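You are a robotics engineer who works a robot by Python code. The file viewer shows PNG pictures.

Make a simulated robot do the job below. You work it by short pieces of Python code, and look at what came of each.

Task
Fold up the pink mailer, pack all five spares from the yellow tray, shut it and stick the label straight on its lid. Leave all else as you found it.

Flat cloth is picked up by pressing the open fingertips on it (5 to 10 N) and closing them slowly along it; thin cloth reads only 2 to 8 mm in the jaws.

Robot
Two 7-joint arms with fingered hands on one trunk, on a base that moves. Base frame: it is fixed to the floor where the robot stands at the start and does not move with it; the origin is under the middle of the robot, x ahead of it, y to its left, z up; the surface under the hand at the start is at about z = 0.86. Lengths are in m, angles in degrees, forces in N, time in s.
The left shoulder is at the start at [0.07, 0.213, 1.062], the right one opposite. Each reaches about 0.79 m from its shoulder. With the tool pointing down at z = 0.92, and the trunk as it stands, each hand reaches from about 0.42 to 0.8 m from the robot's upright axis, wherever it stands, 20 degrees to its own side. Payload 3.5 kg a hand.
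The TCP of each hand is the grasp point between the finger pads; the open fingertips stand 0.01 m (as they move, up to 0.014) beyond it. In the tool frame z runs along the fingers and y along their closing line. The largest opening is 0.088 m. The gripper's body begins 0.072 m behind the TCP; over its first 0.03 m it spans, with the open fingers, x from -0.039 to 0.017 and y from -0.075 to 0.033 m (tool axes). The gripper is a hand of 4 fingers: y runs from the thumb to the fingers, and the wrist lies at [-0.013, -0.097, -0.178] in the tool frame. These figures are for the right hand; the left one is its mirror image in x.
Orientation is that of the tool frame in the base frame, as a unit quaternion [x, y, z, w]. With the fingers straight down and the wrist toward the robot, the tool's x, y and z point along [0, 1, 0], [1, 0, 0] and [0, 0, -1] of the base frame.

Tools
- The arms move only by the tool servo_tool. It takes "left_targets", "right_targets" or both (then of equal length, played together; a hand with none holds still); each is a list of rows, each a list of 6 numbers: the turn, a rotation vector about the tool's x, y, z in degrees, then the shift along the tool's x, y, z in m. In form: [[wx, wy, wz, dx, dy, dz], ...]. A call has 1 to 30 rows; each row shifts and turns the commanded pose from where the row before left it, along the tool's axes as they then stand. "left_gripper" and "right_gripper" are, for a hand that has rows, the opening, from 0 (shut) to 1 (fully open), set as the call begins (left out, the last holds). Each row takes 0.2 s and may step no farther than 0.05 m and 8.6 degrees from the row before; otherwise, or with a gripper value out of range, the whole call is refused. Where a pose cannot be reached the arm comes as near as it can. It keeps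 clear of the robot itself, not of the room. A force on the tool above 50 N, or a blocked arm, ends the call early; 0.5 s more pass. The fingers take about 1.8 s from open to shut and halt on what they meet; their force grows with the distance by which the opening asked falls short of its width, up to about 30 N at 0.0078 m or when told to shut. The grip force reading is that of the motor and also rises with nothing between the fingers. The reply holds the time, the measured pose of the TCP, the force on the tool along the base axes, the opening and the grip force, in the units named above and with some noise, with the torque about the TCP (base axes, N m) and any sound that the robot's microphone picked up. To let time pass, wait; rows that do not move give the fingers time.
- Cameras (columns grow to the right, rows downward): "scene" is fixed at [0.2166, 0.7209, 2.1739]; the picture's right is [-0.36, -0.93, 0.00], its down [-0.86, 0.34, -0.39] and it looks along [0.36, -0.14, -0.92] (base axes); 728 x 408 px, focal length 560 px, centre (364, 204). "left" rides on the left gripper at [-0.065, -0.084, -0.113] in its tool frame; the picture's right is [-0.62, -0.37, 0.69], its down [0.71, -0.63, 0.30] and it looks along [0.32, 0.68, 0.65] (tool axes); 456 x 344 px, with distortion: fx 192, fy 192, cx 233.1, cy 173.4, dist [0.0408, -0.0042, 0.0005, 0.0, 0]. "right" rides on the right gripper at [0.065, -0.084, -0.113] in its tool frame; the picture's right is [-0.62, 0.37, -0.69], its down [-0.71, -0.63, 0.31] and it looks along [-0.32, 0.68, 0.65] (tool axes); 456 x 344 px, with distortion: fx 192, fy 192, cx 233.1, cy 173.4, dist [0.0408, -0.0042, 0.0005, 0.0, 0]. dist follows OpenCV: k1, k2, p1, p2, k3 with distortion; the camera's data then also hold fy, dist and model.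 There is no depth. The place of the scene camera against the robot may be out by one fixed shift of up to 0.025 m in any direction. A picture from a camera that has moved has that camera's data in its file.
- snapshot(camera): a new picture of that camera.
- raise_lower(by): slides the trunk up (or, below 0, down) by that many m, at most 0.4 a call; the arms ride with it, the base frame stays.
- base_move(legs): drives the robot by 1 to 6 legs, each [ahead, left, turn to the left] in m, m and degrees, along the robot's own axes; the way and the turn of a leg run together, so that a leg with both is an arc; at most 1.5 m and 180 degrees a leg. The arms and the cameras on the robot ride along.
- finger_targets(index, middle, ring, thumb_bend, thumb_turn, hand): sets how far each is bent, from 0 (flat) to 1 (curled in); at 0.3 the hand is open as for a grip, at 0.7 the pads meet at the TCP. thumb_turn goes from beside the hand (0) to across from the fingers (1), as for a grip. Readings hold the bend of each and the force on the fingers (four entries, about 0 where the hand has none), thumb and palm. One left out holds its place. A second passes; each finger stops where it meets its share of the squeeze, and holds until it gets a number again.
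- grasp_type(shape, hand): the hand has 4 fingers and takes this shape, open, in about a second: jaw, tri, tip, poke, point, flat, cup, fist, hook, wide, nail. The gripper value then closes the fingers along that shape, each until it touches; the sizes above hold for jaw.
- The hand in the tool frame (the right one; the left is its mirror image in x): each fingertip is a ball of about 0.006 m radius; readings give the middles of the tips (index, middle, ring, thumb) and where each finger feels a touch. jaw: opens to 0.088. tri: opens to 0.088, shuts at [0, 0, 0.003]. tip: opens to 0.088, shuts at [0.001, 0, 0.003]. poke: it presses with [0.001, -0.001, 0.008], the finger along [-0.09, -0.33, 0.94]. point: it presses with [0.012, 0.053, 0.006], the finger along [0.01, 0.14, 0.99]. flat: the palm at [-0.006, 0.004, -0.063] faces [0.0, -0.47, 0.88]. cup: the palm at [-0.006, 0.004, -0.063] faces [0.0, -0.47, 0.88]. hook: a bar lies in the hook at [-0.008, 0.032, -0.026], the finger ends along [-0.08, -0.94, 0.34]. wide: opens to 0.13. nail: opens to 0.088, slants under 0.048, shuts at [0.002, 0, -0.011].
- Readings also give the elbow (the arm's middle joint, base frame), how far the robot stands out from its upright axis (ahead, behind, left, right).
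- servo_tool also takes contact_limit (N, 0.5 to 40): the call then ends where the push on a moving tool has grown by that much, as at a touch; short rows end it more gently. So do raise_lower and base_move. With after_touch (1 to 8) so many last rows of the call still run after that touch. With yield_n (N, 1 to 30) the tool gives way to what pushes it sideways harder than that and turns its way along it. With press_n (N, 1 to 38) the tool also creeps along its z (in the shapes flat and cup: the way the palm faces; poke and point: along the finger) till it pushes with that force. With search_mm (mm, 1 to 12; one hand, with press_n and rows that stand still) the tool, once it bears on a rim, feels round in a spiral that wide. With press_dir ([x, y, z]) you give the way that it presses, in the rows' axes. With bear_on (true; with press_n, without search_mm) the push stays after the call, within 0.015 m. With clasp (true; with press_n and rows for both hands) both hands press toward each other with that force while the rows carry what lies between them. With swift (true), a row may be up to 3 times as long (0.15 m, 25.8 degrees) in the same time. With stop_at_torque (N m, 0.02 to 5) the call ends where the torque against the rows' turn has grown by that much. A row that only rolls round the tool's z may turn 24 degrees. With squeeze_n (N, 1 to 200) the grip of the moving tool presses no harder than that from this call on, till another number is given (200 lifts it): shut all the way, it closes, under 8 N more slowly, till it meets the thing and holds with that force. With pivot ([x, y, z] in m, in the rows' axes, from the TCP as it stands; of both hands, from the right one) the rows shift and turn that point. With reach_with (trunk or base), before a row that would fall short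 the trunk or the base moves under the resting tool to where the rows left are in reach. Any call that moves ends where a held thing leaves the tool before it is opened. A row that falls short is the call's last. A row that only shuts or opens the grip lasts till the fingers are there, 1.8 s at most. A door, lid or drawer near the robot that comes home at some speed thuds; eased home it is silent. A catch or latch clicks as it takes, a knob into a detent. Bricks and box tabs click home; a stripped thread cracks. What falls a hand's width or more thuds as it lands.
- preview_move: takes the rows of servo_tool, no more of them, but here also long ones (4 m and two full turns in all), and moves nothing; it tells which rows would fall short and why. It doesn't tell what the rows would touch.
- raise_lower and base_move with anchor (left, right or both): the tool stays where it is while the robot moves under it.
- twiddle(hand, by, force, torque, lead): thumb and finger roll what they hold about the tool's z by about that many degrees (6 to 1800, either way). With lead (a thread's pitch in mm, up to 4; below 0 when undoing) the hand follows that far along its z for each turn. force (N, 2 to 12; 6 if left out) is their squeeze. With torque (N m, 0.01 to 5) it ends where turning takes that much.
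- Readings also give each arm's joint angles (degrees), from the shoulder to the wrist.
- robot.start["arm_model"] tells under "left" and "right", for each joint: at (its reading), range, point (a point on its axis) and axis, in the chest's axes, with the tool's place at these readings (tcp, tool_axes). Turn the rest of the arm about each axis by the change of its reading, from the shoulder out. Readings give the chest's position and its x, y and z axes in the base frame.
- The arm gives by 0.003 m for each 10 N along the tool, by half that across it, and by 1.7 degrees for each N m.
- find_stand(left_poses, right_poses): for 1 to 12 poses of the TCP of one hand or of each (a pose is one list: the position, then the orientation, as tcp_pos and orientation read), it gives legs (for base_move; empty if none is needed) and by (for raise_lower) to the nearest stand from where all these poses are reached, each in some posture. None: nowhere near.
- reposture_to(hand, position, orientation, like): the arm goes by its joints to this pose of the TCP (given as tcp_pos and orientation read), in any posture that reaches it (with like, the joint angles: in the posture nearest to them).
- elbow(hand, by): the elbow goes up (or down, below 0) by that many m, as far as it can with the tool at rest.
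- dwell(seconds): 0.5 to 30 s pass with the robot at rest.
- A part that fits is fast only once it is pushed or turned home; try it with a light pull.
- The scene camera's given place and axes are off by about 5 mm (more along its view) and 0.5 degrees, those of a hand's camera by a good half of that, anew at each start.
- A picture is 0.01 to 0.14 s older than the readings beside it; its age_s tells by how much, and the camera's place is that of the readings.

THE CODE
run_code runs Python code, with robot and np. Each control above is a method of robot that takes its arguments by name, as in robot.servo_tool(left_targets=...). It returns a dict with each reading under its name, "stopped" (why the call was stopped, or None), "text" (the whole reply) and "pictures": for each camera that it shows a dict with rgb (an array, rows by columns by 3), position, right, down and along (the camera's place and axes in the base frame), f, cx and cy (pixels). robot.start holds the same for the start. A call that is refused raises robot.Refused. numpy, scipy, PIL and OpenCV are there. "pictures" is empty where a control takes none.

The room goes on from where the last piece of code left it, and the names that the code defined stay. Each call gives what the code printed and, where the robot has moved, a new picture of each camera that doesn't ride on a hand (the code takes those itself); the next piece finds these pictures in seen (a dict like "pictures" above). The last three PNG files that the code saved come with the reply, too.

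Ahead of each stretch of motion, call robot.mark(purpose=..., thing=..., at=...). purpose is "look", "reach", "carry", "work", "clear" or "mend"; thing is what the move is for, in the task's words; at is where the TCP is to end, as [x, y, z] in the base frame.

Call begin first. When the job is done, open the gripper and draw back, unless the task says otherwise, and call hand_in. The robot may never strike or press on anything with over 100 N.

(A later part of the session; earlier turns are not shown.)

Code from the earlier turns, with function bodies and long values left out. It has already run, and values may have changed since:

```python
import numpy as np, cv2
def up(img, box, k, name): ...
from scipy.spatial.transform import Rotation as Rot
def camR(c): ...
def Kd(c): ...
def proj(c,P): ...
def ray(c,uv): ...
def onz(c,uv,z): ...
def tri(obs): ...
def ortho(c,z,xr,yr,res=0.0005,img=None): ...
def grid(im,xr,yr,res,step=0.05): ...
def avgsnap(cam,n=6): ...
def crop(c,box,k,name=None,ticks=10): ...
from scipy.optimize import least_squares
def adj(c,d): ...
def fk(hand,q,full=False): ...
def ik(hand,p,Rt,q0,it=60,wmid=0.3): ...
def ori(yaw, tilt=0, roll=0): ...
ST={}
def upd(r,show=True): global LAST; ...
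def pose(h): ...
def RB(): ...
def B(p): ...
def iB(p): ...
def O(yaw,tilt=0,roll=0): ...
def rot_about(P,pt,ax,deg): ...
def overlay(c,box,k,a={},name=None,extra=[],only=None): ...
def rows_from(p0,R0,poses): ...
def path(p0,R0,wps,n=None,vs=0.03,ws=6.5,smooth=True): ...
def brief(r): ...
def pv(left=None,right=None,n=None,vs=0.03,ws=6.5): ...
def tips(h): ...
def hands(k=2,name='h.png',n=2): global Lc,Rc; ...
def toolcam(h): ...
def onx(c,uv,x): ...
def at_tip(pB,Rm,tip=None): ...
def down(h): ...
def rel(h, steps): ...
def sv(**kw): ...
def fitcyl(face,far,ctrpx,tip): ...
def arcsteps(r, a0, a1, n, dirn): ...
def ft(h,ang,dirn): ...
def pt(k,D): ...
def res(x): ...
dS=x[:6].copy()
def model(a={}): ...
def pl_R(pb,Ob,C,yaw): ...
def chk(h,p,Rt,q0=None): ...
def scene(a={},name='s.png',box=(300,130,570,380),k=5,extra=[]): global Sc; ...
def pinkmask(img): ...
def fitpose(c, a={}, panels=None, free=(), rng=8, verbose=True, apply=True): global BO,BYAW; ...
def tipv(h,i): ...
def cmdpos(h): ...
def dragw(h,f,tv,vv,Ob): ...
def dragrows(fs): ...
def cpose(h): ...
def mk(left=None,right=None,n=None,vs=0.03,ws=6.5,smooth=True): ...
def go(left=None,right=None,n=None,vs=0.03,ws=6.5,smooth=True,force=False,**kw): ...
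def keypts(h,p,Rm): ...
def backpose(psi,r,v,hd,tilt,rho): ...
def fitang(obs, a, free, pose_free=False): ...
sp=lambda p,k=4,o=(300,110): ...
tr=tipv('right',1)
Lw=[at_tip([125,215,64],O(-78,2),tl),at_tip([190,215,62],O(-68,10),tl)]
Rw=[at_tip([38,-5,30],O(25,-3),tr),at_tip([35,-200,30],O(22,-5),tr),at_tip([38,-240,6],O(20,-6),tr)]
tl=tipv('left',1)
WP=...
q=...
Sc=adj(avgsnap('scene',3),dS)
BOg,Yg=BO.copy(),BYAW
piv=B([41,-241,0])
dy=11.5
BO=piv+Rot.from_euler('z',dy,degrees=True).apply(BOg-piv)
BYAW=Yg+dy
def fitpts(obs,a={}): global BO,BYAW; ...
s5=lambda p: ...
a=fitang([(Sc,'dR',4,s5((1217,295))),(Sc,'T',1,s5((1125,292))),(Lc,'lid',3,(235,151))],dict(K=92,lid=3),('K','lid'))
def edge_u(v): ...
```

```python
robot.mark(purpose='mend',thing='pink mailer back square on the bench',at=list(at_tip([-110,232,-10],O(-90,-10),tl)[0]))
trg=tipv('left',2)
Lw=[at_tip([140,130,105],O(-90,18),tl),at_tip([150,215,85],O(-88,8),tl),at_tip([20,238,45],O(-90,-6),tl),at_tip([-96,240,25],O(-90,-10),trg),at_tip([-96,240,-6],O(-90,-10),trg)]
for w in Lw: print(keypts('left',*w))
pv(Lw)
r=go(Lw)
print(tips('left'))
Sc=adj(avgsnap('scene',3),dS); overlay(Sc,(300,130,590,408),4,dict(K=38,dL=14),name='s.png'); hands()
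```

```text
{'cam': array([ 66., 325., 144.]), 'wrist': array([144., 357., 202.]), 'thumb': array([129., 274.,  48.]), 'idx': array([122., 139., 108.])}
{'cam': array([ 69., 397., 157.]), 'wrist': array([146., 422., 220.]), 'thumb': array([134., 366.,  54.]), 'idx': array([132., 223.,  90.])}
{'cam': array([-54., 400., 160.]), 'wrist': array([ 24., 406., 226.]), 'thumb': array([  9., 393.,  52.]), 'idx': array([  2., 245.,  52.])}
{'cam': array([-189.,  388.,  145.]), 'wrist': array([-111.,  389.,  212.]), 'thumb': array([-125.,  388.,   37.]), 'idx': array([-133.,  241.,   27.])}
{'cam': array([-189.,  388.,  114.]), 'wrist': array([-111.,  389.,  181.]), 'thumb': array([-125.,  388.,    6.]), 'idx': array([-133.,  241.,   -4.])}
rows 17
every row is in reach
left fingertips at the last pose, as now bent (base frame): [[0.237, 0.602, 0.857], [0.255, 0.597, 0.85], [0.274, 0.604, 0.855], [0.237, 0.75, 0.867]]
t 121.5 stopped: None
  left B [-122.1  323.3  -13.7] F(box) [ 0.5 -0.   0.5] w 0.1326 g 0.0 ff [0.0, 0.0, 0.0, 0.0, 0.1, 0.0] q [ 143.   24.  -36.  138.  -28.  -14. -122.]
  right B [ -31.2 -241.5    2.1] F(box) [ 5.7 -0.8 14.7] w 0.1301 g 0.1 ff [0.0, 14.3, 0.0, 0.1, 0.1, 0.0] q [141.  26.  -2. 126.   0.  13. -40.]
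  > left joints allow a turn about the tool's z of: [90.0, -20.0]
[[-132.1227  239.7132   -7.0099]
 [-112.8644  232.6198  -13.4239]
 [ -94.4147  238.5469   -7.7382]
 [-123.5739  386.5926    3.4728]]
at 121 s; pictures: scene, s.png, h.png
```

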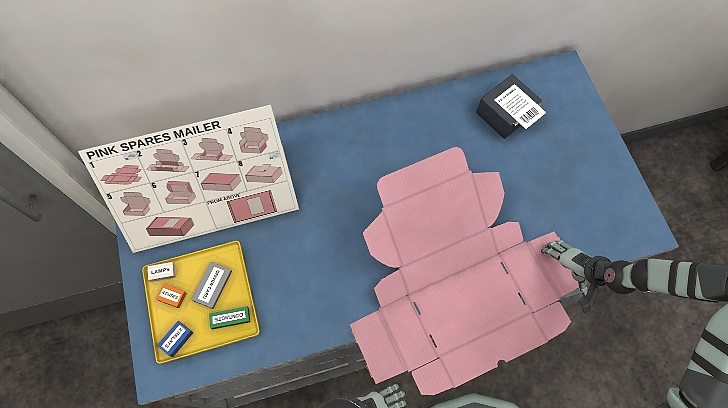

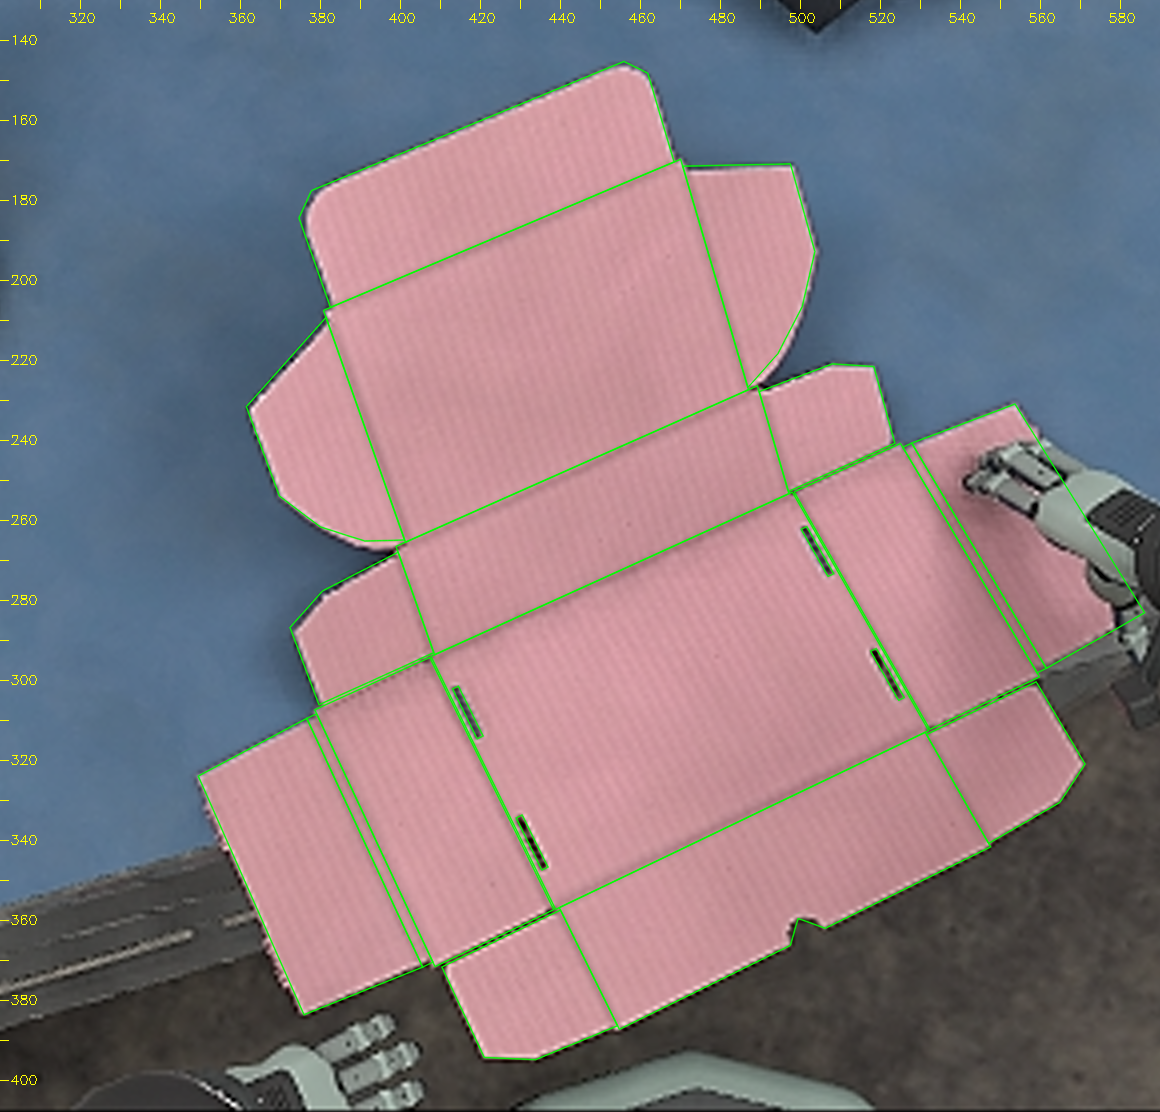

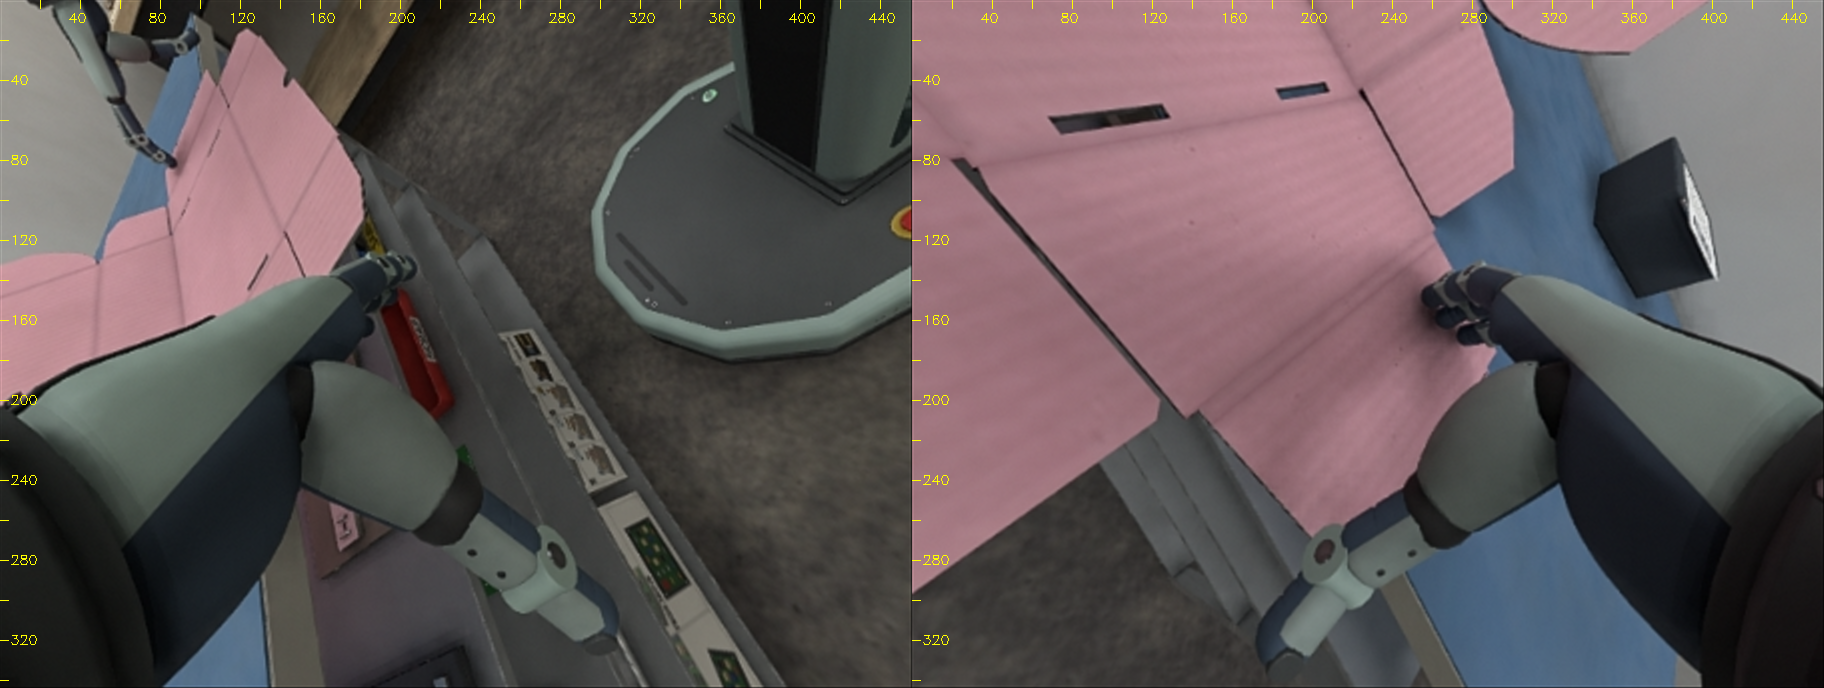

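```python
C1,Y1=BO.copy(),BYAW
def swung(d): return piv+Rot.from_euler('z',d,degrees=True).apply(C1-piv),Y1+d
Lw=[]
for d in (0,-3,-6,-9):
    C,Y=swung(d); p,Rm=pl_R([-82.5,240,-6],ori(-90,-10),C,Y); Lw.append((p-Rm@trg,Rm))
r=go(Lw,n=9)
BO,BYAW=swung(-9)
Sc=adj(avgsnap('scene',3),dS); a=fitpose(Sc,dict(K=39,dL=14),free=('K','dL'),rng=6); print(a,[round(edge_u(v)) for v in(-245,0,245)])
def spheres(h,tipsT=None,shape=None):
    sg=1 if h=='right' else -1; T=np.array(ST[h+'_fingertips'] if tipsT is None else tipsT)*[sg,1,1]; S=[]
    def seg(a,b,r0,r1,n,nm):
        for t in np.linspace(0,1,n): S.append((np.array(a)*(1-t)+np.array(b)*t,r0*(1-t)+r1*t,nm))
    for i,(x0,Lf) in enumerate(((0.004,0.076),(-0.011,0.085),(-0.027,0.077))):
        m=np.array([x0,0.022,-0.068]); d=T[i]-m; D=np.linalg.norm(d); ls=np.array([.5,.29,.21])*Lf
        best=None
        for f in np.linspace(0,2.0,81):
            an=np.array([0,f,1.7*f]); e=np.array([(ls*np.cos(an)).sum(),(ls*np.sin(an)).sum()])
            if best is None or abs(np.linalg.norm(e)-D)<best[0]: best=(abs(np.linalg.norm(e)-D),an,e)
        _,an,e=best; a0=np.arctan2(d[2],d[1])-np.arctan2(e[1],e[0]); p=m.copy()
        for j in range(3):
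            q=p+np.array([d[0]*ls[j]/Lf,ls[j]*np.cos(a0+an[j]),ls[j]*np.sin(a0+an[j])]); q=T[i] if j==2 else q
            seg(p,q,0.0075 if j==0 else 0.0065,0.0065 if j<2 else 0.006,4,'f%d'%i); p=q
    t=T[3]
    if t[1]<-0.058: mc,ip=(0,-0.046,-0.052),(0,-0.057,-0.027)
    elif t[2]<-0.025: mc,ip=(0.003,-0.036,-0.055),(0.004,-0.024,-0.036)
    elif t[2]<-0.007: mc,ip=(0.002,-0.043,-0.048),(0,t[1]-0.018,t[2]-0.007)
    else: mc,ip=(0.002,-0.036+0.15*t[1],-0.048),(0.001,t[1]*0.75-0.008,t[2]-0.019)
    seg((0.002,-0.025,-0.078),mc,0.016,0.010,3,'thenar'); seg(mc,ip,0.008,0.0072,4,'th'); seg(ip,t,0.0072,0.0063,4,'th')
    for x0 in (0.004,-0.011,-0.026): seg((x0,0.018,-0.073),(x0,-0.035,-0.103),0.012,0.016,5,'palm')
    seg((-0.013,-0.052,-0.118),(-0.013,-0.097,-0.178),0.036,0.042,4,'wrist')
    seg((0.02,-0.066,-0.125),(0.068,-0.088,-0.12),0.008,0.008,4,'cam'); S.append((np.array([0.069,-0.089,-0.119]),0.019,'cam'))
    return np.array([s_[0] for s_ in S])*[sg,1,1],np.array([s_[1] for s_ in S])*1000,[s_[2] for s_ in S]
from matplotlib.path import Path as MPath
```

```text
t 124.0 stopped: None
  left B [-20.5 341.2 -10.7] F(box) [-1.4  0.6  0.1] w 0.1326 g 0.7 ff [0.0, 0.0, 1.3, 0.1, 0.1, 0.0] q [ 136.   23.  -26.  114.  -29.  -31. -113.]
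  right B [ -31.6 -239.4    3.9] F(box) [ 1.5  1.5 14.7] w 0.1294 g 0.0 ff [0.0, 14.6, 0.1, 0.0, 0.1, 0.1] q [142.  26.  -2. 126.   0.  12. -41.]
  > left joints allow a turn about the tool's z of: [90.0, -90.0]
fit [-6.2  3.6  0.5 36.7 14.2] n 135 med 0.3
BO [0.4113 0.3767 0.863 ] yaw -5.75
{'K': np.float64(36.661131082782305), 'dL': np.float64(14.165932359266243)} [-41, -42, -43]
Traceback (most recent call last):
  File "code50", line 34, in <module>
    from matplotlib.path import Path as MPath
ModuleNotFoundError: No module named 'matplotlib'
at 124 s; pictures: scene
```

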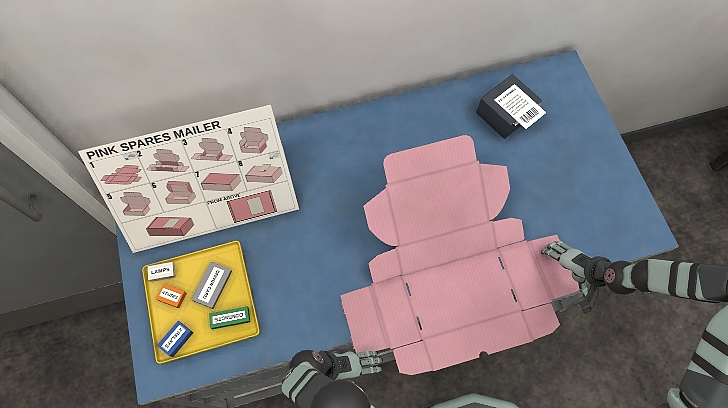

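```python
def pdist(P,poly):
    o=poly[0]; e1=poly[1]-o; e1=e1/np.linalg.norm(e1); n=np.cross(e1,poly[-1]-o); n/=np.linalg.norm(n); e2=np.cross(n,e1)
    Q=np.c_[(poly-o)@e1,(poly-o)@e2].astype(np.float32); X=np.c_[(P-o)@e1,(P-o)@e2]; h=(P-o)@n
    d=np.array([max(0,-cv2.pointPolygonTest(Q,(float(x),float(y)),True)) for x,y in X]); return np.hypot(d,h)
def clear(h,p,Rm,a,tipsT=None,skip=(),thr=8,other=None,S=None):
    C,rad,nm=spheres(h,tipsT) if S is None else S; P=iB(p+C@Rm.T); out={}
    for n,poly in model(a).items():
        if n.startswith('slot') or n in skip: continue
        d=pdist(P,poly)-rad-1
        for j in np.where(d<thr)[0]:
            k=n+':'+nm[j]; out[k]=min(out.get(k,99),int(round(d[j])))
    onb=P[:,0]>edge_u(0)-rad; d=P[:,2]+2.5-rad
    for j in np.where((d<thr)&onb)[0]: k='bench:'+nm[j]; out[k]=min(out.get(k,99),int(round(d[j])))
    if other is not None:
        h2,p2,R2_=other; C2,r2,n2=spheres(h2); P2=iB(p2+C2@R2_.T); D=np.linalg.norm(P[:,None]-P2[None],axis=2)-rad[:,None]-r2[None]
        i,j=np.unravel_index(D.argmin(),D.shape)
        if D[i,j]<30: out['hand:'+nm[i]+'/'+n2[j]]=int(D[i,j])
    return out
tr=tipv('right',1)
for tipp,hd,ti in (([-12,0,5],25,0),([-12,-20,5],35,10),([-12,-40,5],45,15),([-15,-30,5],35,20)):
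    p,Rm=at_tip(tipp,O(hd,ti),tr); print(tipp,hd,ti,keypts('right',p,Rm)); chk('right',p,Rm)
    for K in (130,140,148): print('   ',K,clear('right',p,Rm,dict(K=K,lid=3),skip=('base',)))
```

```text
[-12, 0, 5] 25 0 {'cam': array([-182.,    2.,  107.]), 'wrist': array([-161.,  -74.,  172.]), 'thumb': array([-142.,  -51.,    8.]), 'idx': array([-17.,  13.,   7.])}
r [122.   6.  48. 131.  41.  34.  -1.] err 0.000 0.0 margin 13
    130 {'F:th': 1, 'bench:f0': 4, 'bench:f1': 2, 'bench:f2': 4}
    140 {'F:th': 1, 'lid:wrist': -3, 'T:wrist': -31, 'bench:f0': 4, 'bench:f1': 2, 'bench:f2': 4}
    148 {'F:th': 1, 'lid:f1': 6, 'lid:f2': 3, 'lid:palm': -10, 'lid:wrist': -33, 'T:palm': 1, 'T:wrist': -33, 'T:cam': 1, 'bench:f0': 4, 'bench:f1': 2, 'bench:f2': 4}
[-12, -20, 5] 35 10 {'cam': array([-193.,  -57.,   79.]), 'wrist': array([-168., -134.,  141.]), 'thumb': array([-130.,  -92.,  -16.]), 'idx': array([-20.,  -9.,   7.])}
r [120.  18.  29. 135.   3.  48. -44.] err 0.000 0.0 margin 9
    130 {'F:th': -7, 'bench:f0': 4, 'bench:f1': 2, 'bench:f2': 4}
    140 {'F:th': -7, 'T:wrist': 4, 'bench:f0': 4, 'bench:f1': 2, 'bench:f2': 4}
    148 {'F:th': -7, 'lid:palm': 6, 'lid:wrist': -17, 'T:wrist': -26, 'dR:wrist': -13, 'bench:f0': 4, 'bench:f1': 2, 'bench:f2': 4}
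[-12, -40, 5] 45 15 {'cam': array([-188., -112.,   64.]), 'wrist': array([-153., -187.,  123.]), 'thumb': array([-114., -130.,  -28.]), 'idx': array([-22., -30.,   7.])}
r [116.  30.  17. 133. -24.  35. -81.] err 0.000 0.0 margin 11
    130 {'F:thenar': 4, 'F:th': -5, 'eFR:thenar': 4, 'eFR:th': -5, 'bench:f0': 4, 'bench:f1': 2, 'bench:f2': 4}
    140 {'F:thenar': 4, 'F:th': -5, 'eFR:thenar': 4, 'eFR:th': -5, 'bench:f0': 4, 'bench:f1': 2, 'bench:f2': 4}
    148 {'F:thenar': 4, 'F:th': -5, 'lid:palm': 8, 'lid:wrist': 5, 'eFR:thenar': 4, 'eFR:th': -5, 'dR:wrist': -10, 'bench:f0': 4, 'bench:f1': 2, 'bench:f2': 4}
[-15, -30, 5] 35 20 {'cam': array([-204.,  -72.,   49.]), 'wrist': array([-187., -156.,  105.]), 'thumb': array([-128.,  -99.,  -40.]), 'idx': array([-23., -19.,   7.])}
r [103.  30.  23. 135. -38.  54. -93.] err 0.000 0.0 margin 9
    130 {'F:thenar': -7, 'F:th': -5, 'bench:f0': 4, 'bench:f1': 2, 'bench:f2': 4}
    140 {'F:thenar': -7, 'F:th': -5, 'bench:f0': 4, 'bench:f1': 2, 'bench:f2': 4}
    148 {'F:thenar': -7, 'F:th': -5, 'bench:f0': 4, 'bench:f1': 2, 'bench:f2': 4}
at 124 s; pictures: none, as the robot has not moved
```

```python
for tipp,hd,ti in (([-15,-60,5],80,-2),([-15,-60,5],60,-2),([-18,-90,5],65,-2),([-15,-30,5],55,-2),([-15,0,5],45,-2)):
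    p,Rm=at_tip(tipp,O(hd,ti),tr); print(tipp,hd,ti,keypts('right',p,Rm)); chk('right',p,Rm)
    for K in (115,122,128,134): print('   ',K,clear('right',p,Rm,dict(K=K,lid=3),skip=('base','SR','pR','IR','F','eFR'),thr=5))
tl=tipv('left',1)
WP=[(30,130,150,-68,11,0),(42,135,108,-70,16,0),(65,130,98,-82,22,0),(90,122,94,-90,24,0),(112,118,92,-92,22,0),(135,108,90,-90,12,0),(160,101,90,-86,-2,0),(173,98,90,-84,-8,0)]
for w in WP:
    p,Rm=backpose(*w)
    for K in np.arange(w[0],w[0]+25,1.):
        if not [k for k in clear('left',p,Rm,dict(K=K,lid=3,dL=14),thr=0,skip=('dL',)) if k[:3]=='lid']: break
    print(w,K,clear('left',p,Rm,dict(K=K,lid=3,dL=14),thr=5))
```

```text
[-15, -60, 5] 80 -2 {'cam': array([-114., -195.,  112.]), 'wrist': array([ -39., -219.,  178.]), 'thumb': array([ -47., -195.,   13.]), 'idx': array([-28., -57.,   7.])}
r [129.  21.  11. 113. -13. -16. -85.] err 0.000 0.0 margin 31
    115 {'dR:wrist': 0, 'bench:f0': 4, 'bench:f1': 2, 'bench:f2': 4}
    122 {'dR:wrist': -17, 'bench:f0': 4, 'bench:f1': 2, 'bench:f2': 4}
    128 {'dR:palm': -6, 'dR:wrist': -30, 'bench:f0': 4, 'bench:f1': 2, 'bench:f2': 4}
    134 {'lid:palm': -2, 'dR:palm': -15, 'dR:wrist': -33, 'bench:f0': 4, 'bench:f1': 2, 'bench:f2': 4}
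[-15, -60, 5] 60 -2 {'cam': array([-154., -153.,  112.]), 'wrist': array([ -91., -201.,  178.]), 'thumb': array([ -92., -176.,   13.]), 'idx': array([-26., -52.,   7.])}
r [132.  24.  15. 125.  -6.   5. -70.] err 0.000 0.0 margin 19
    115 {'bench:f0': 4, 'bench:f1': 2, 'bench:f2': 4}
    122 {'bench:f0': 4, 'bench:f1': 2, 'bench:f2': 4}
    128 {'dR:wrist': -5, 'bench:f0': 4, 'bench:f1': 2, 'bench:f2': 4}
    134 {'dR:palm': 3, 'dR:wrist': -25, 'bench:f0': 4, 'bench:f1': 2, 'bench:f2': 4}
[-18, -90, 5] 65 -2 {'cam': array([-148., -195.,  112.]), 'wrist': array([ -82., -237.,  178.]), 'thumb': array([ -84., -212.,   13.]), 'idx': array([-30., -84.,   7.])}
r [134.  26.   8. 123. -11.  -3. -79.] err 0.000 0.0 margin 21
    115 {'bench:f0': 4, 'bench:f1': 2, 'bench:f2': 4}
    122 {'bench:f0': 4, 'bench:f1': 2, 'bench:f2': 4}
    128 {'dR:wrist': 2, 'bench:f0': 4, 'bench:f1': 2, 'bench:f2': 4}
    134 {'dR:palm': 1, 'dR:wrist': -13, 'bench:f0': 4, 'bench:f1': 2, 'bench:f2': 4}
[-15, -30, 5] 55 -2 {'cam': array([-161., -111.,  112.]), 'wrist': array([-103., -164.,  178.]), 'thumb': array([-102., -139.,   13.]), 'idx': array([-26., -22.,   7.])}
r [130.  20.  23. 127.   0.  13. -60.] err 0.000 0.0 margin 17
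    115 {'bench:f0': 4, 'bench:f1': 2, 'bench:f2': 4}
    122 {'bench:f0': 4, 'bench:f1': 2, 'bench:f2': 4}
    128 {'dR:wrist': 0, 'bench:f0': 4, 'bench:f1': 2, 'bench:f2': 4}
    134 {'lid:wrist': -8, 'T:wrist': -3, 'dR:wrist': -20, 'bench:f0': 4, 'bench:f1': 2, 'bench:f2': 4}
[-15, 0, 5] 45 -2 {'cam': array([-173.,  -54.,  112.]), 'wrist': array([-125., -117.,  178.]), 'thumb': array([-119.,  -92.,   13.]), 'idx': array([-24.,  10.,   7.])}
r [127.  15.  34. 129.  13.  23. -40.] err 0.000 0.0 margin 15
    115 {'bench:f0': 4, 'bench:f1': 2, 'bench:f2': 4}
    122 {'bench:f0': 4, 'bench:f1': 2, 'bench:f2': 4}
    128 {'T:wrist': 1, 'bench:f0': 4, 'bench:f1': 2, 'bench:f2': 4}
    134 {'lid:wrist': -9, 'T:wrist': -27, 'dR:wrist': -4, 'bench:f0': 4, 'bench:f1': 2, 'bench:f2': 4}
(30, 130, 150, -68, 11, 0) 30.0 {'dL:f0': -4, 'dL:f1': -5, 'dL:f2': -1}
(42, 135, 108, -70, 16, 0) 54.0 {'lid:f0': 0, 'dL:f0': -8, 'dL:f1': 0, 'dL:palm': -5}
(65, 130, 98, -82, 22, 0) 69.0 {'lid:f0': 1, 'lid:f1': 1, 'dL:f0': -5, 'dL:f1': 1, 'dL:palm': -8}
(90, 122, 94, -90, 24, 0) 93.0 {'lid:f0': 1, 'lid:f1': 2, 'dL:f0': -7, 'dL:f1': 3, 'dL:palm': 1}
(112, 118, 92, -92, 22, 0) 122.0 {'lid:f0': 1}
(135, 108, 90, -90, 12, 0) 143.0 {'lid:f0': 2}
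(160, 101, 90, -86, -2, 0) 164.0 {'lid:f0': 2, 'lid:f1': 1}
(173, 98, 90, -84, -8, 0) 177.0 {'base:f1': 5, 'lid:f1': 1}
at 124 s; pictures: none, as the robot has not moved
```

```python
r=go([at_tip([-69,240,-6],O(-90,-10),trg)],n=2)
Sc=adj(avgsnap('scene',2),dS); a=fitpose(Sc,dict(K=38,dL=14),free=('K','dL'),rng=8); print([round(edge_u(v)) for v in(-245,0,245)])
robot.mark(purpose='reach',thing='back wall and base panel of the pink mailer',at=list(backpose(*WP[0])[0]))
Lw=[at_tip([-92,242,0],O(-90,-10),trg),at_tip([-95,240,35],O(-88,-8),tl),at_tip([60,232,55],O(-78,0),tl),at_tip([185,218,62],O(-68,10),tl)]
Rw=[at_tip([35,-232,30],O(25,-6),tr),at_tip([-12,-85,30],O(58,-3),tr),at_tip([-15,-75,5],O(62,-3),tr)]
r=go(Lw,Rw)
r=sv(right_targets=[[0]*6]*5,press_n=20,press_dir=down('right'),bear_on=True)
Sc=adj(avgsnap('scene',2),dS); a=fitpose(Sc,dict(K=38,dL=14),free=('K','dL'),rng=8)
robot.mark(purpose='work',thing='pre-fold the back wall of the pink mailer',at=list(backpose(*WP[-1])[0]))
r=go([backpose(*w) for w in WP[:5]],n=16)
Sc=adj(avgsnap('scene',3),dS); overlay(Sc,(300,160,590,408),4,dict(K=122,lid=3,dL=20),name='s.png'); hands()
```

```text
t 124.9 stopped: None
  left B [-95.9 324.1 -10. ] F(box) [-0.8 -0.5  0.2] w 0.1326 g 1.1 ff [0.1, 0.0, 1.2, 0.0, 0.0, 0.0] q [ 136.   23.  -26.  112.  -29.  -32. -112.]
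  right B [ -27.7 -252.3    3.3] F(box) [ 0.6  0.2 14.6] w 0.1295 g 0.0 ff [0.1, 14.2, 0.0, 0.0, 0.0, 0.1] q [142.  26.  -2. 126.   0.  12. -41.]
  > left joints allow a turn about the tool's z of: [90.0, -90.0]
fit [ 2.9  0.2 -0.7 36.5 14.3] n 136 med 0.34
BO [0.4142 0.3769 0.863 ] yaw -6.43
[-41, -45, -49]
t 128.7 stopped: None
  left B [144.9 294.6  31.6] F(box) [0.2 0.  0.1] w 0.1326 g 0.1 ff [0.0, 0.1, 0.0, 0.1, 0.1, 0.0] q [101.  36.  26.  45. -30. -59. -72.]
  right B [ -55.1 -133.2    0.5] F(box) [ 0.9 -0.3  1.9] w 0.1299 g 0.1 ff [0.0, 1.2, 0.0, 0.0, 0.0, 0.0] q [135.  20.   9. 124. -11.  -1. -69.]
  > left joints allow a turn about the tool's z of: [10.0, -160.0]
  > right joints allow a turn about the tool's z of: [80.0, -130.0]
t 130.2 stopped: None
  left B [142.8 292.8  32.4] F(box) [0.9 0.7 0.3] w 0.1326 g 0.0 ff [0.0, 0.0, 0.0, 0.0, 0.0, 0.1] q [100.  36.  26.  44. -30. -59. -72.]
  right B [ -53.4 -132.7   -5.1] F(box) [-3.9 -6.5 18.5] w 0.1299 g 0.1 ff [0.1, 19.3, 0.1, 0.0, 0.0, 0.0] q [133.  22.   8. 124. -13.   1. -72.]
  > right joints allow a turn about the tool's z of: [80.0, -130.0]
fit [-0.  -0.2  0.  36.4 13.8] n 144 med 0.31
BO [0.4142 0.3767 0.863 ] yaw -6.41
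t 133.8 stopped: None
  left B [ 29.1 169.   63.3] F(box) [1.3 0.9 0.5] w 0.1325 g 0.6 ff [1.5, 0.1, 0.1, 0.0, 0.0, 0.0] q [116.  36.  16.  81. -41. -53. -83.]
  right B [ -52.1 -131.    -3.3] F(box) [-3.  -5.5 19.4] w 0.1299 g 0.1 ff [0.0, 19.7, 0.0, 0.0, 0.0, 0.0] q [133.  22.   8. 124. -13.   1. -72.]
  > left joints allow a turn about the tool's z of: [120.0, -320.0]
at 134 s; pictures: scene, s.png, h.png
```

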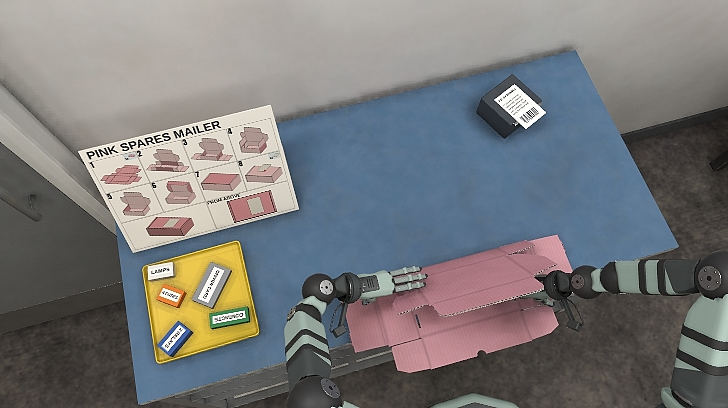

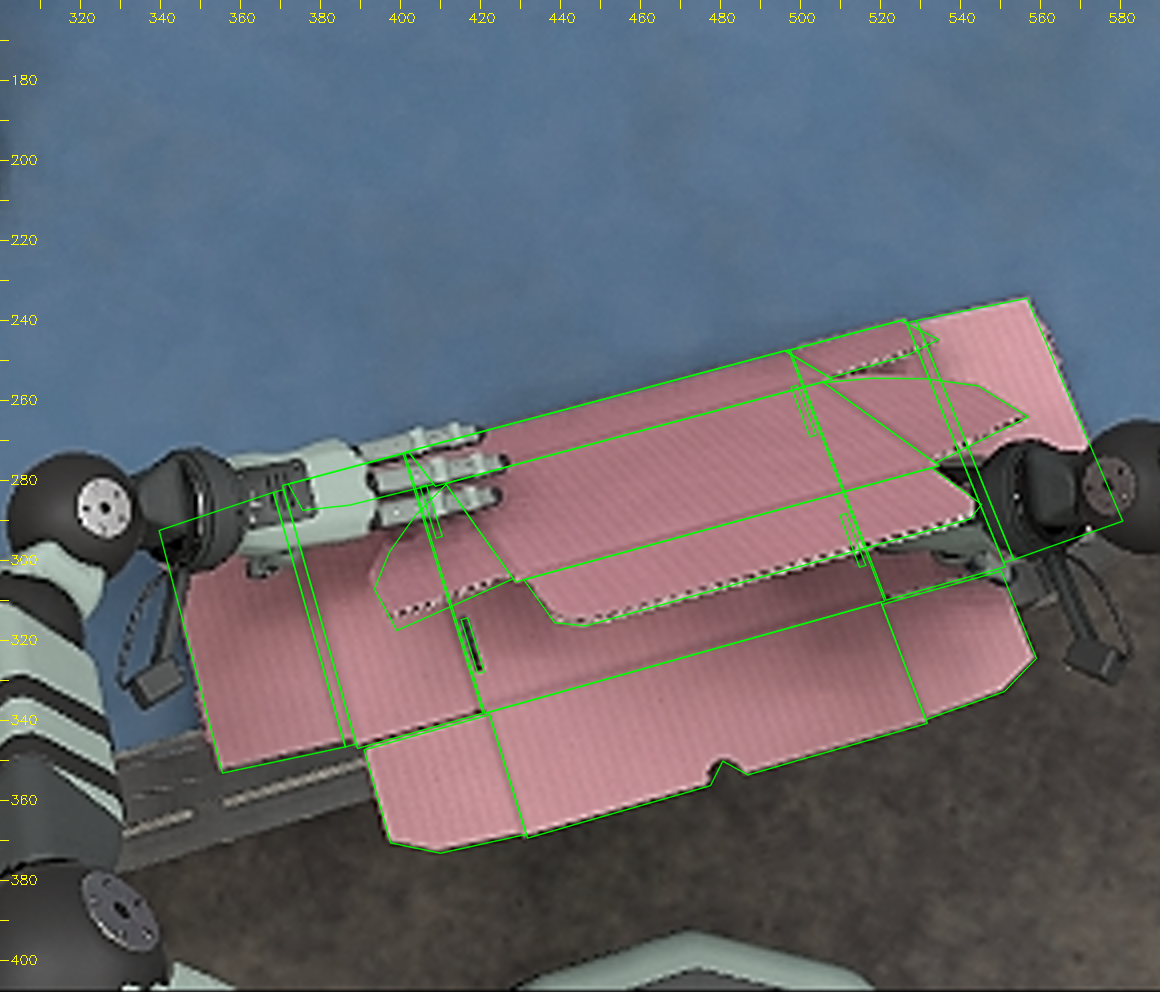

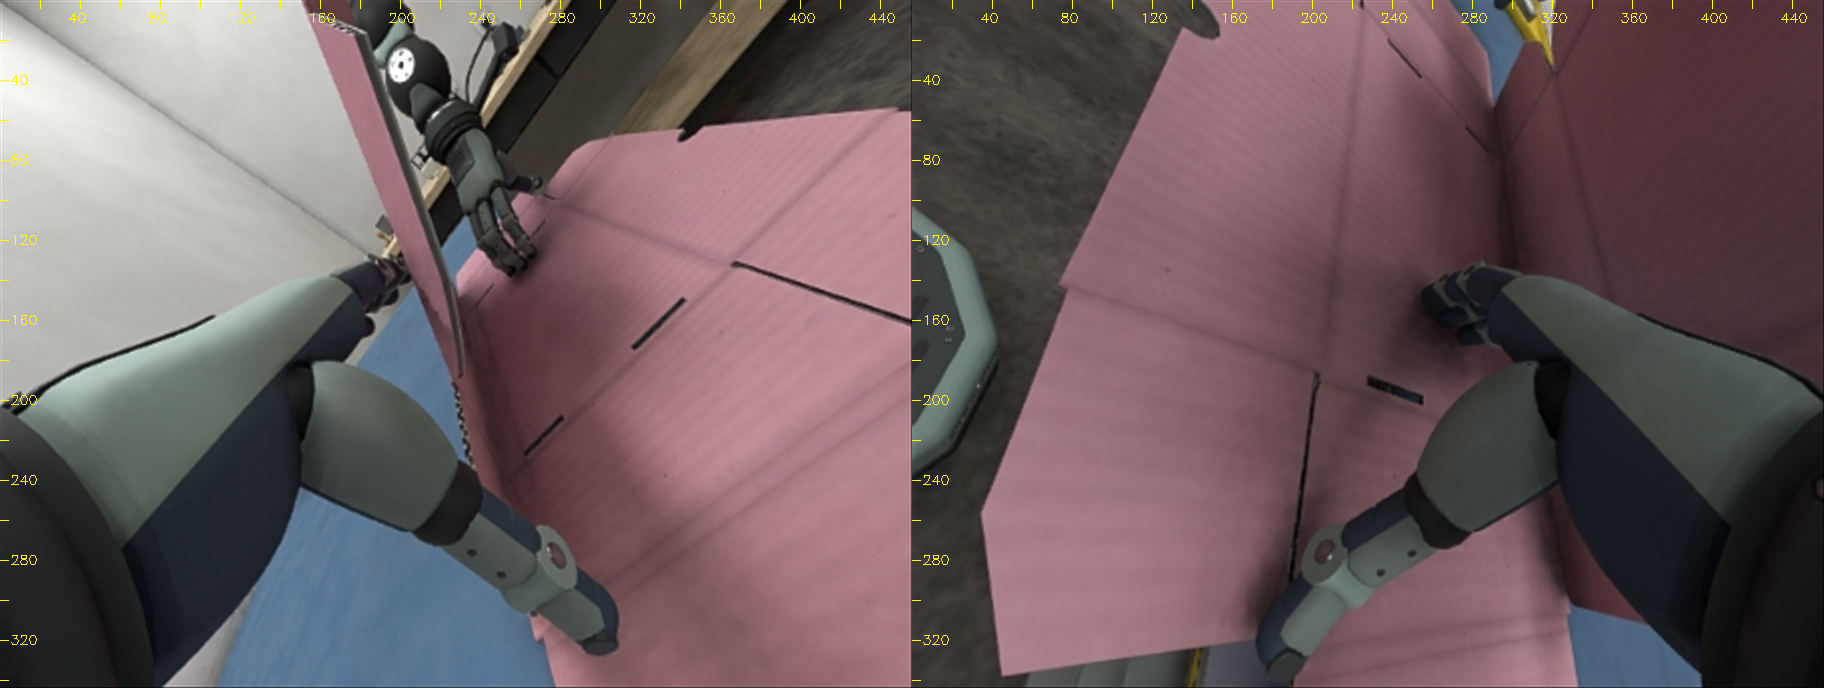

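```python
r=go(right=[at_tip([-17,-80,16],O(62,-3),tr),at_tip([-20,-232,22],O(62,-3),tr)],n=7)
r=go([backpose(*w) for w in WP[5:]],n=12)
print(tips('left'))
Sc=adj(avgsnap('scene',3),dS); overlay(Sc,(300,200,590,408),4,dict(K=177,lid=1,dL=3),name='s.png'); hands()
```

```text
t 136.4 stopped: None
  left B [ 30.4 168.1  62.4] F(box) [0.7 0.8 1. ] w 0.1338 g 0.5 ff [1.2, 0.1, 0.0, 0.0, 0.0, 0.1] q [117.  36.  16.  81. -41. -53. -83.]
  right B [ -59.1 -287.8   24.9] F(box) [-0.1 -0.3 -0.6] w 0.1299 g 0.0 ff [0.1, 0.0, 0.1, 0.0, 0.0, 0.0] q [148.  34. -15. 119. -13. -20. -88.]
  > right joints allow a turn about the tool's z of: [290.0, -130.0]
t 139.3 stopped: None
  left B [-31.6 180.8  19.2] F(box) [-1.2 11.7 23.6] w 0.1329 g 11.4 ff [0.0, 10.4, 12.8, 0.1, 0.1, 0.0] q [135.  17.  -3. 111. -24. -24. -89.]
  right B [ -59.9 -286.6   24.3] F(box) [-0.1 -0.5  0.3] w 0.1299 g 0.1 ff [0.1, 0.0, 0.0, 0.0, 0.0, 0.0] q [147.  34. -14. 119. -13. -20. -88.]
  > left joints allow a turn about the tool's z of: [110.0, -100.0]
[[-32.8389  97.1319  34.1986]
 [ -9.2295  85.3747  36.4571]
 [  7.0757  95.187   42.2397]
 [-41.055  245.1545  30.5534]]
at 140 s; pictures: scene, s.png, h.png
```

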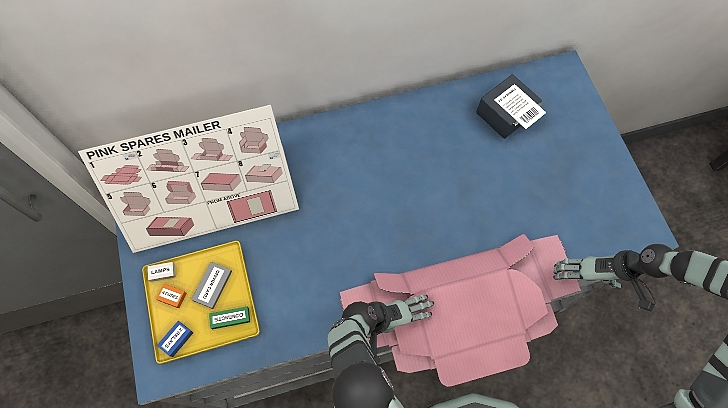

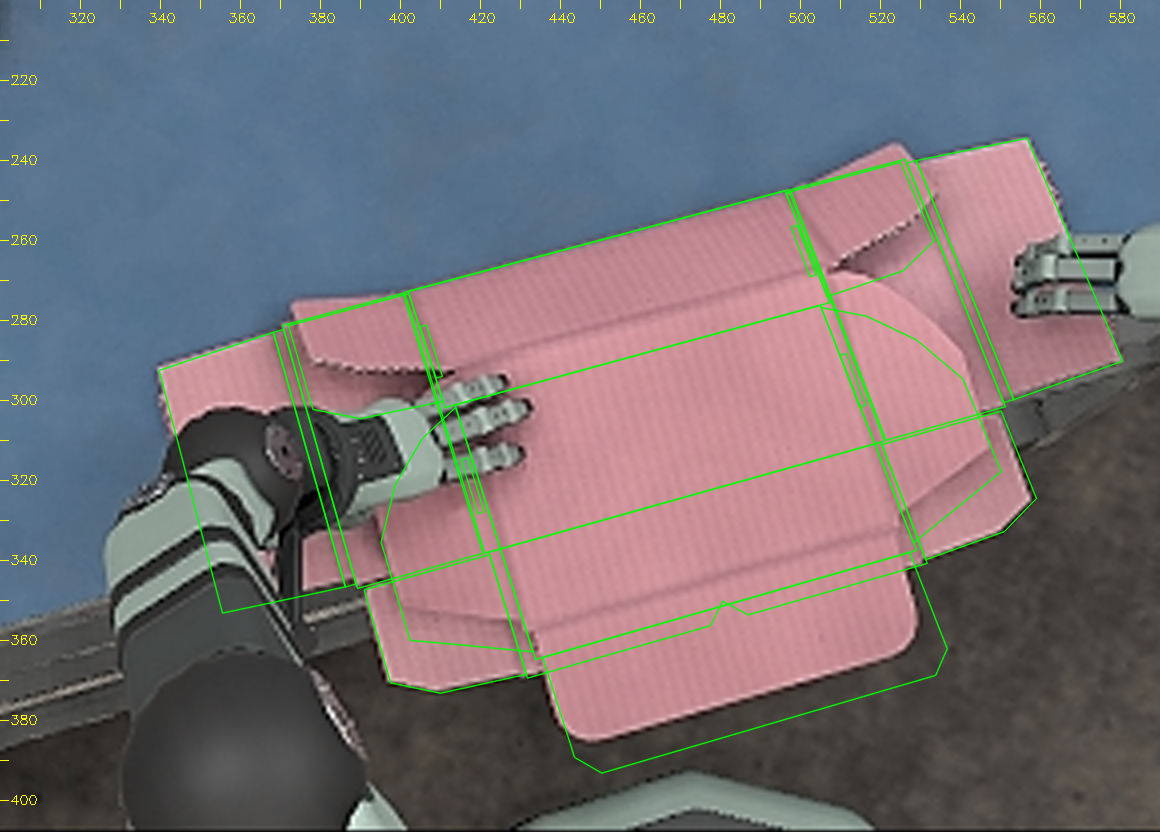

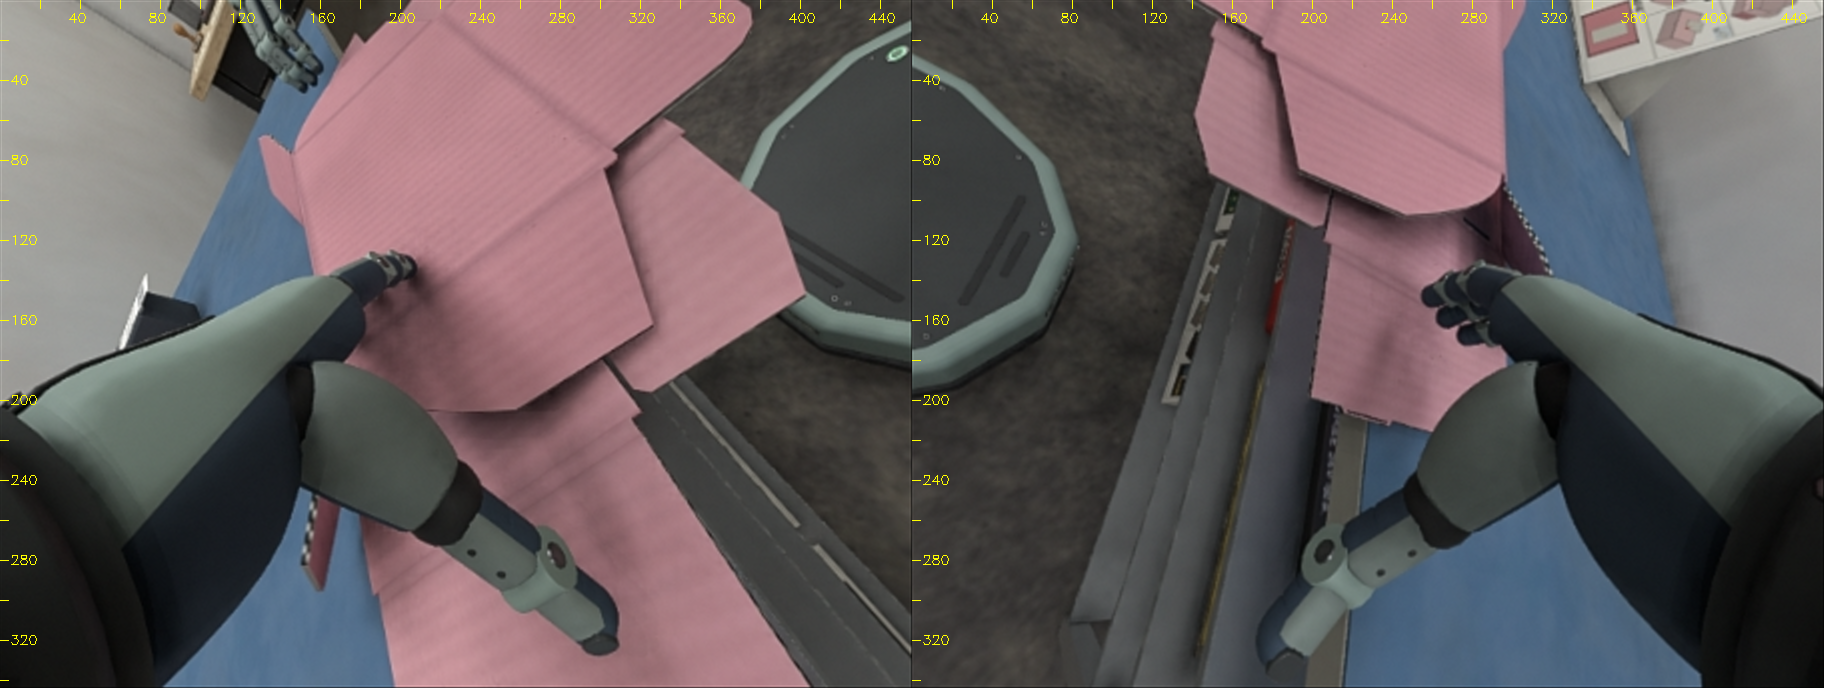

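```python
s4=lambda p:np.array(p)/4+[300,200]
a=fitang([(Sc,'K',1,s4((832,268))),(Sc,'K',2,s4((448,372))),(Sc,'lid',1,s4((900,523))),(Sc,'lid',2,s4((532,632))),(Sc,'eKR',1,s4((898,143))),(Sc,'eKR',2,s4((937,195))),(Sc,'eKL',1,s4((294,300))),(Sc,'eKL',2,s4((310,358)))],dict(K=150,lid=35,eKR=-20,eKL=-20),('K','lid','eKR','eKL'))
Kmax1=a
robot.mark(purpose='clear',thing='back wall of the pink mailer',at=list(backpose(55,135,100,-80,20,0)[0]))
r=go([backpose(150,104,90,-88,3,0),backpose(112,118,92,-92,22,0),backpose(85,124,94,-90,24,0),backpose(62,130,100,-82,22,0)],n=14)
print(tips('left'))
Sc=adj(avgsnap('scene',3),dS); overlay(Sc,(300,130,590,408),4,dict(K=66,lid=15,dL=14),name='s.png'); hands()
```

```text
{'K': 147.3, 'lid': 46.5, 'eKR': -11.9, 'eKL': -15.6} shift [] res [ 1.2 -0.3 -1.1  0.4  0.8  0.3 -1.7  0.   0.1 -0.2  0.5  0.  -1.5 -0.3 -0.1  0.1]
t 144.7 stopped: None
  left B [125.5 167.8  64.9] F(box) [-0.4 -0.   0.4] w 0.133 g 0.0 ff [0.0, 0.1, 0.0, 0.0, 0.0, 0.0] q [103.  30.  31.  54. -36. -60. -71.]
  right B [ -58.4 -288.5   23.7] F(box) [-0.7 -0.5 -0.5] w 0.1299 g 0.1 ff [0.0, 0.0, 0.0, 0.1, 0.0, 0.0] q [148.  34. -15. 119. -13. -20. -88.]
  > left joints allow a turn about the tool's z of: [30.0, -180.0]
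[[125.3133  95.9963 110.6663]
 [145.6119  91.0553 107.2077]
 [162.9068 100.7654 110.0112]
 [115.6759 231.4043  50.2951]]
at 145 s; pictures: scene, s.png, h.png
```

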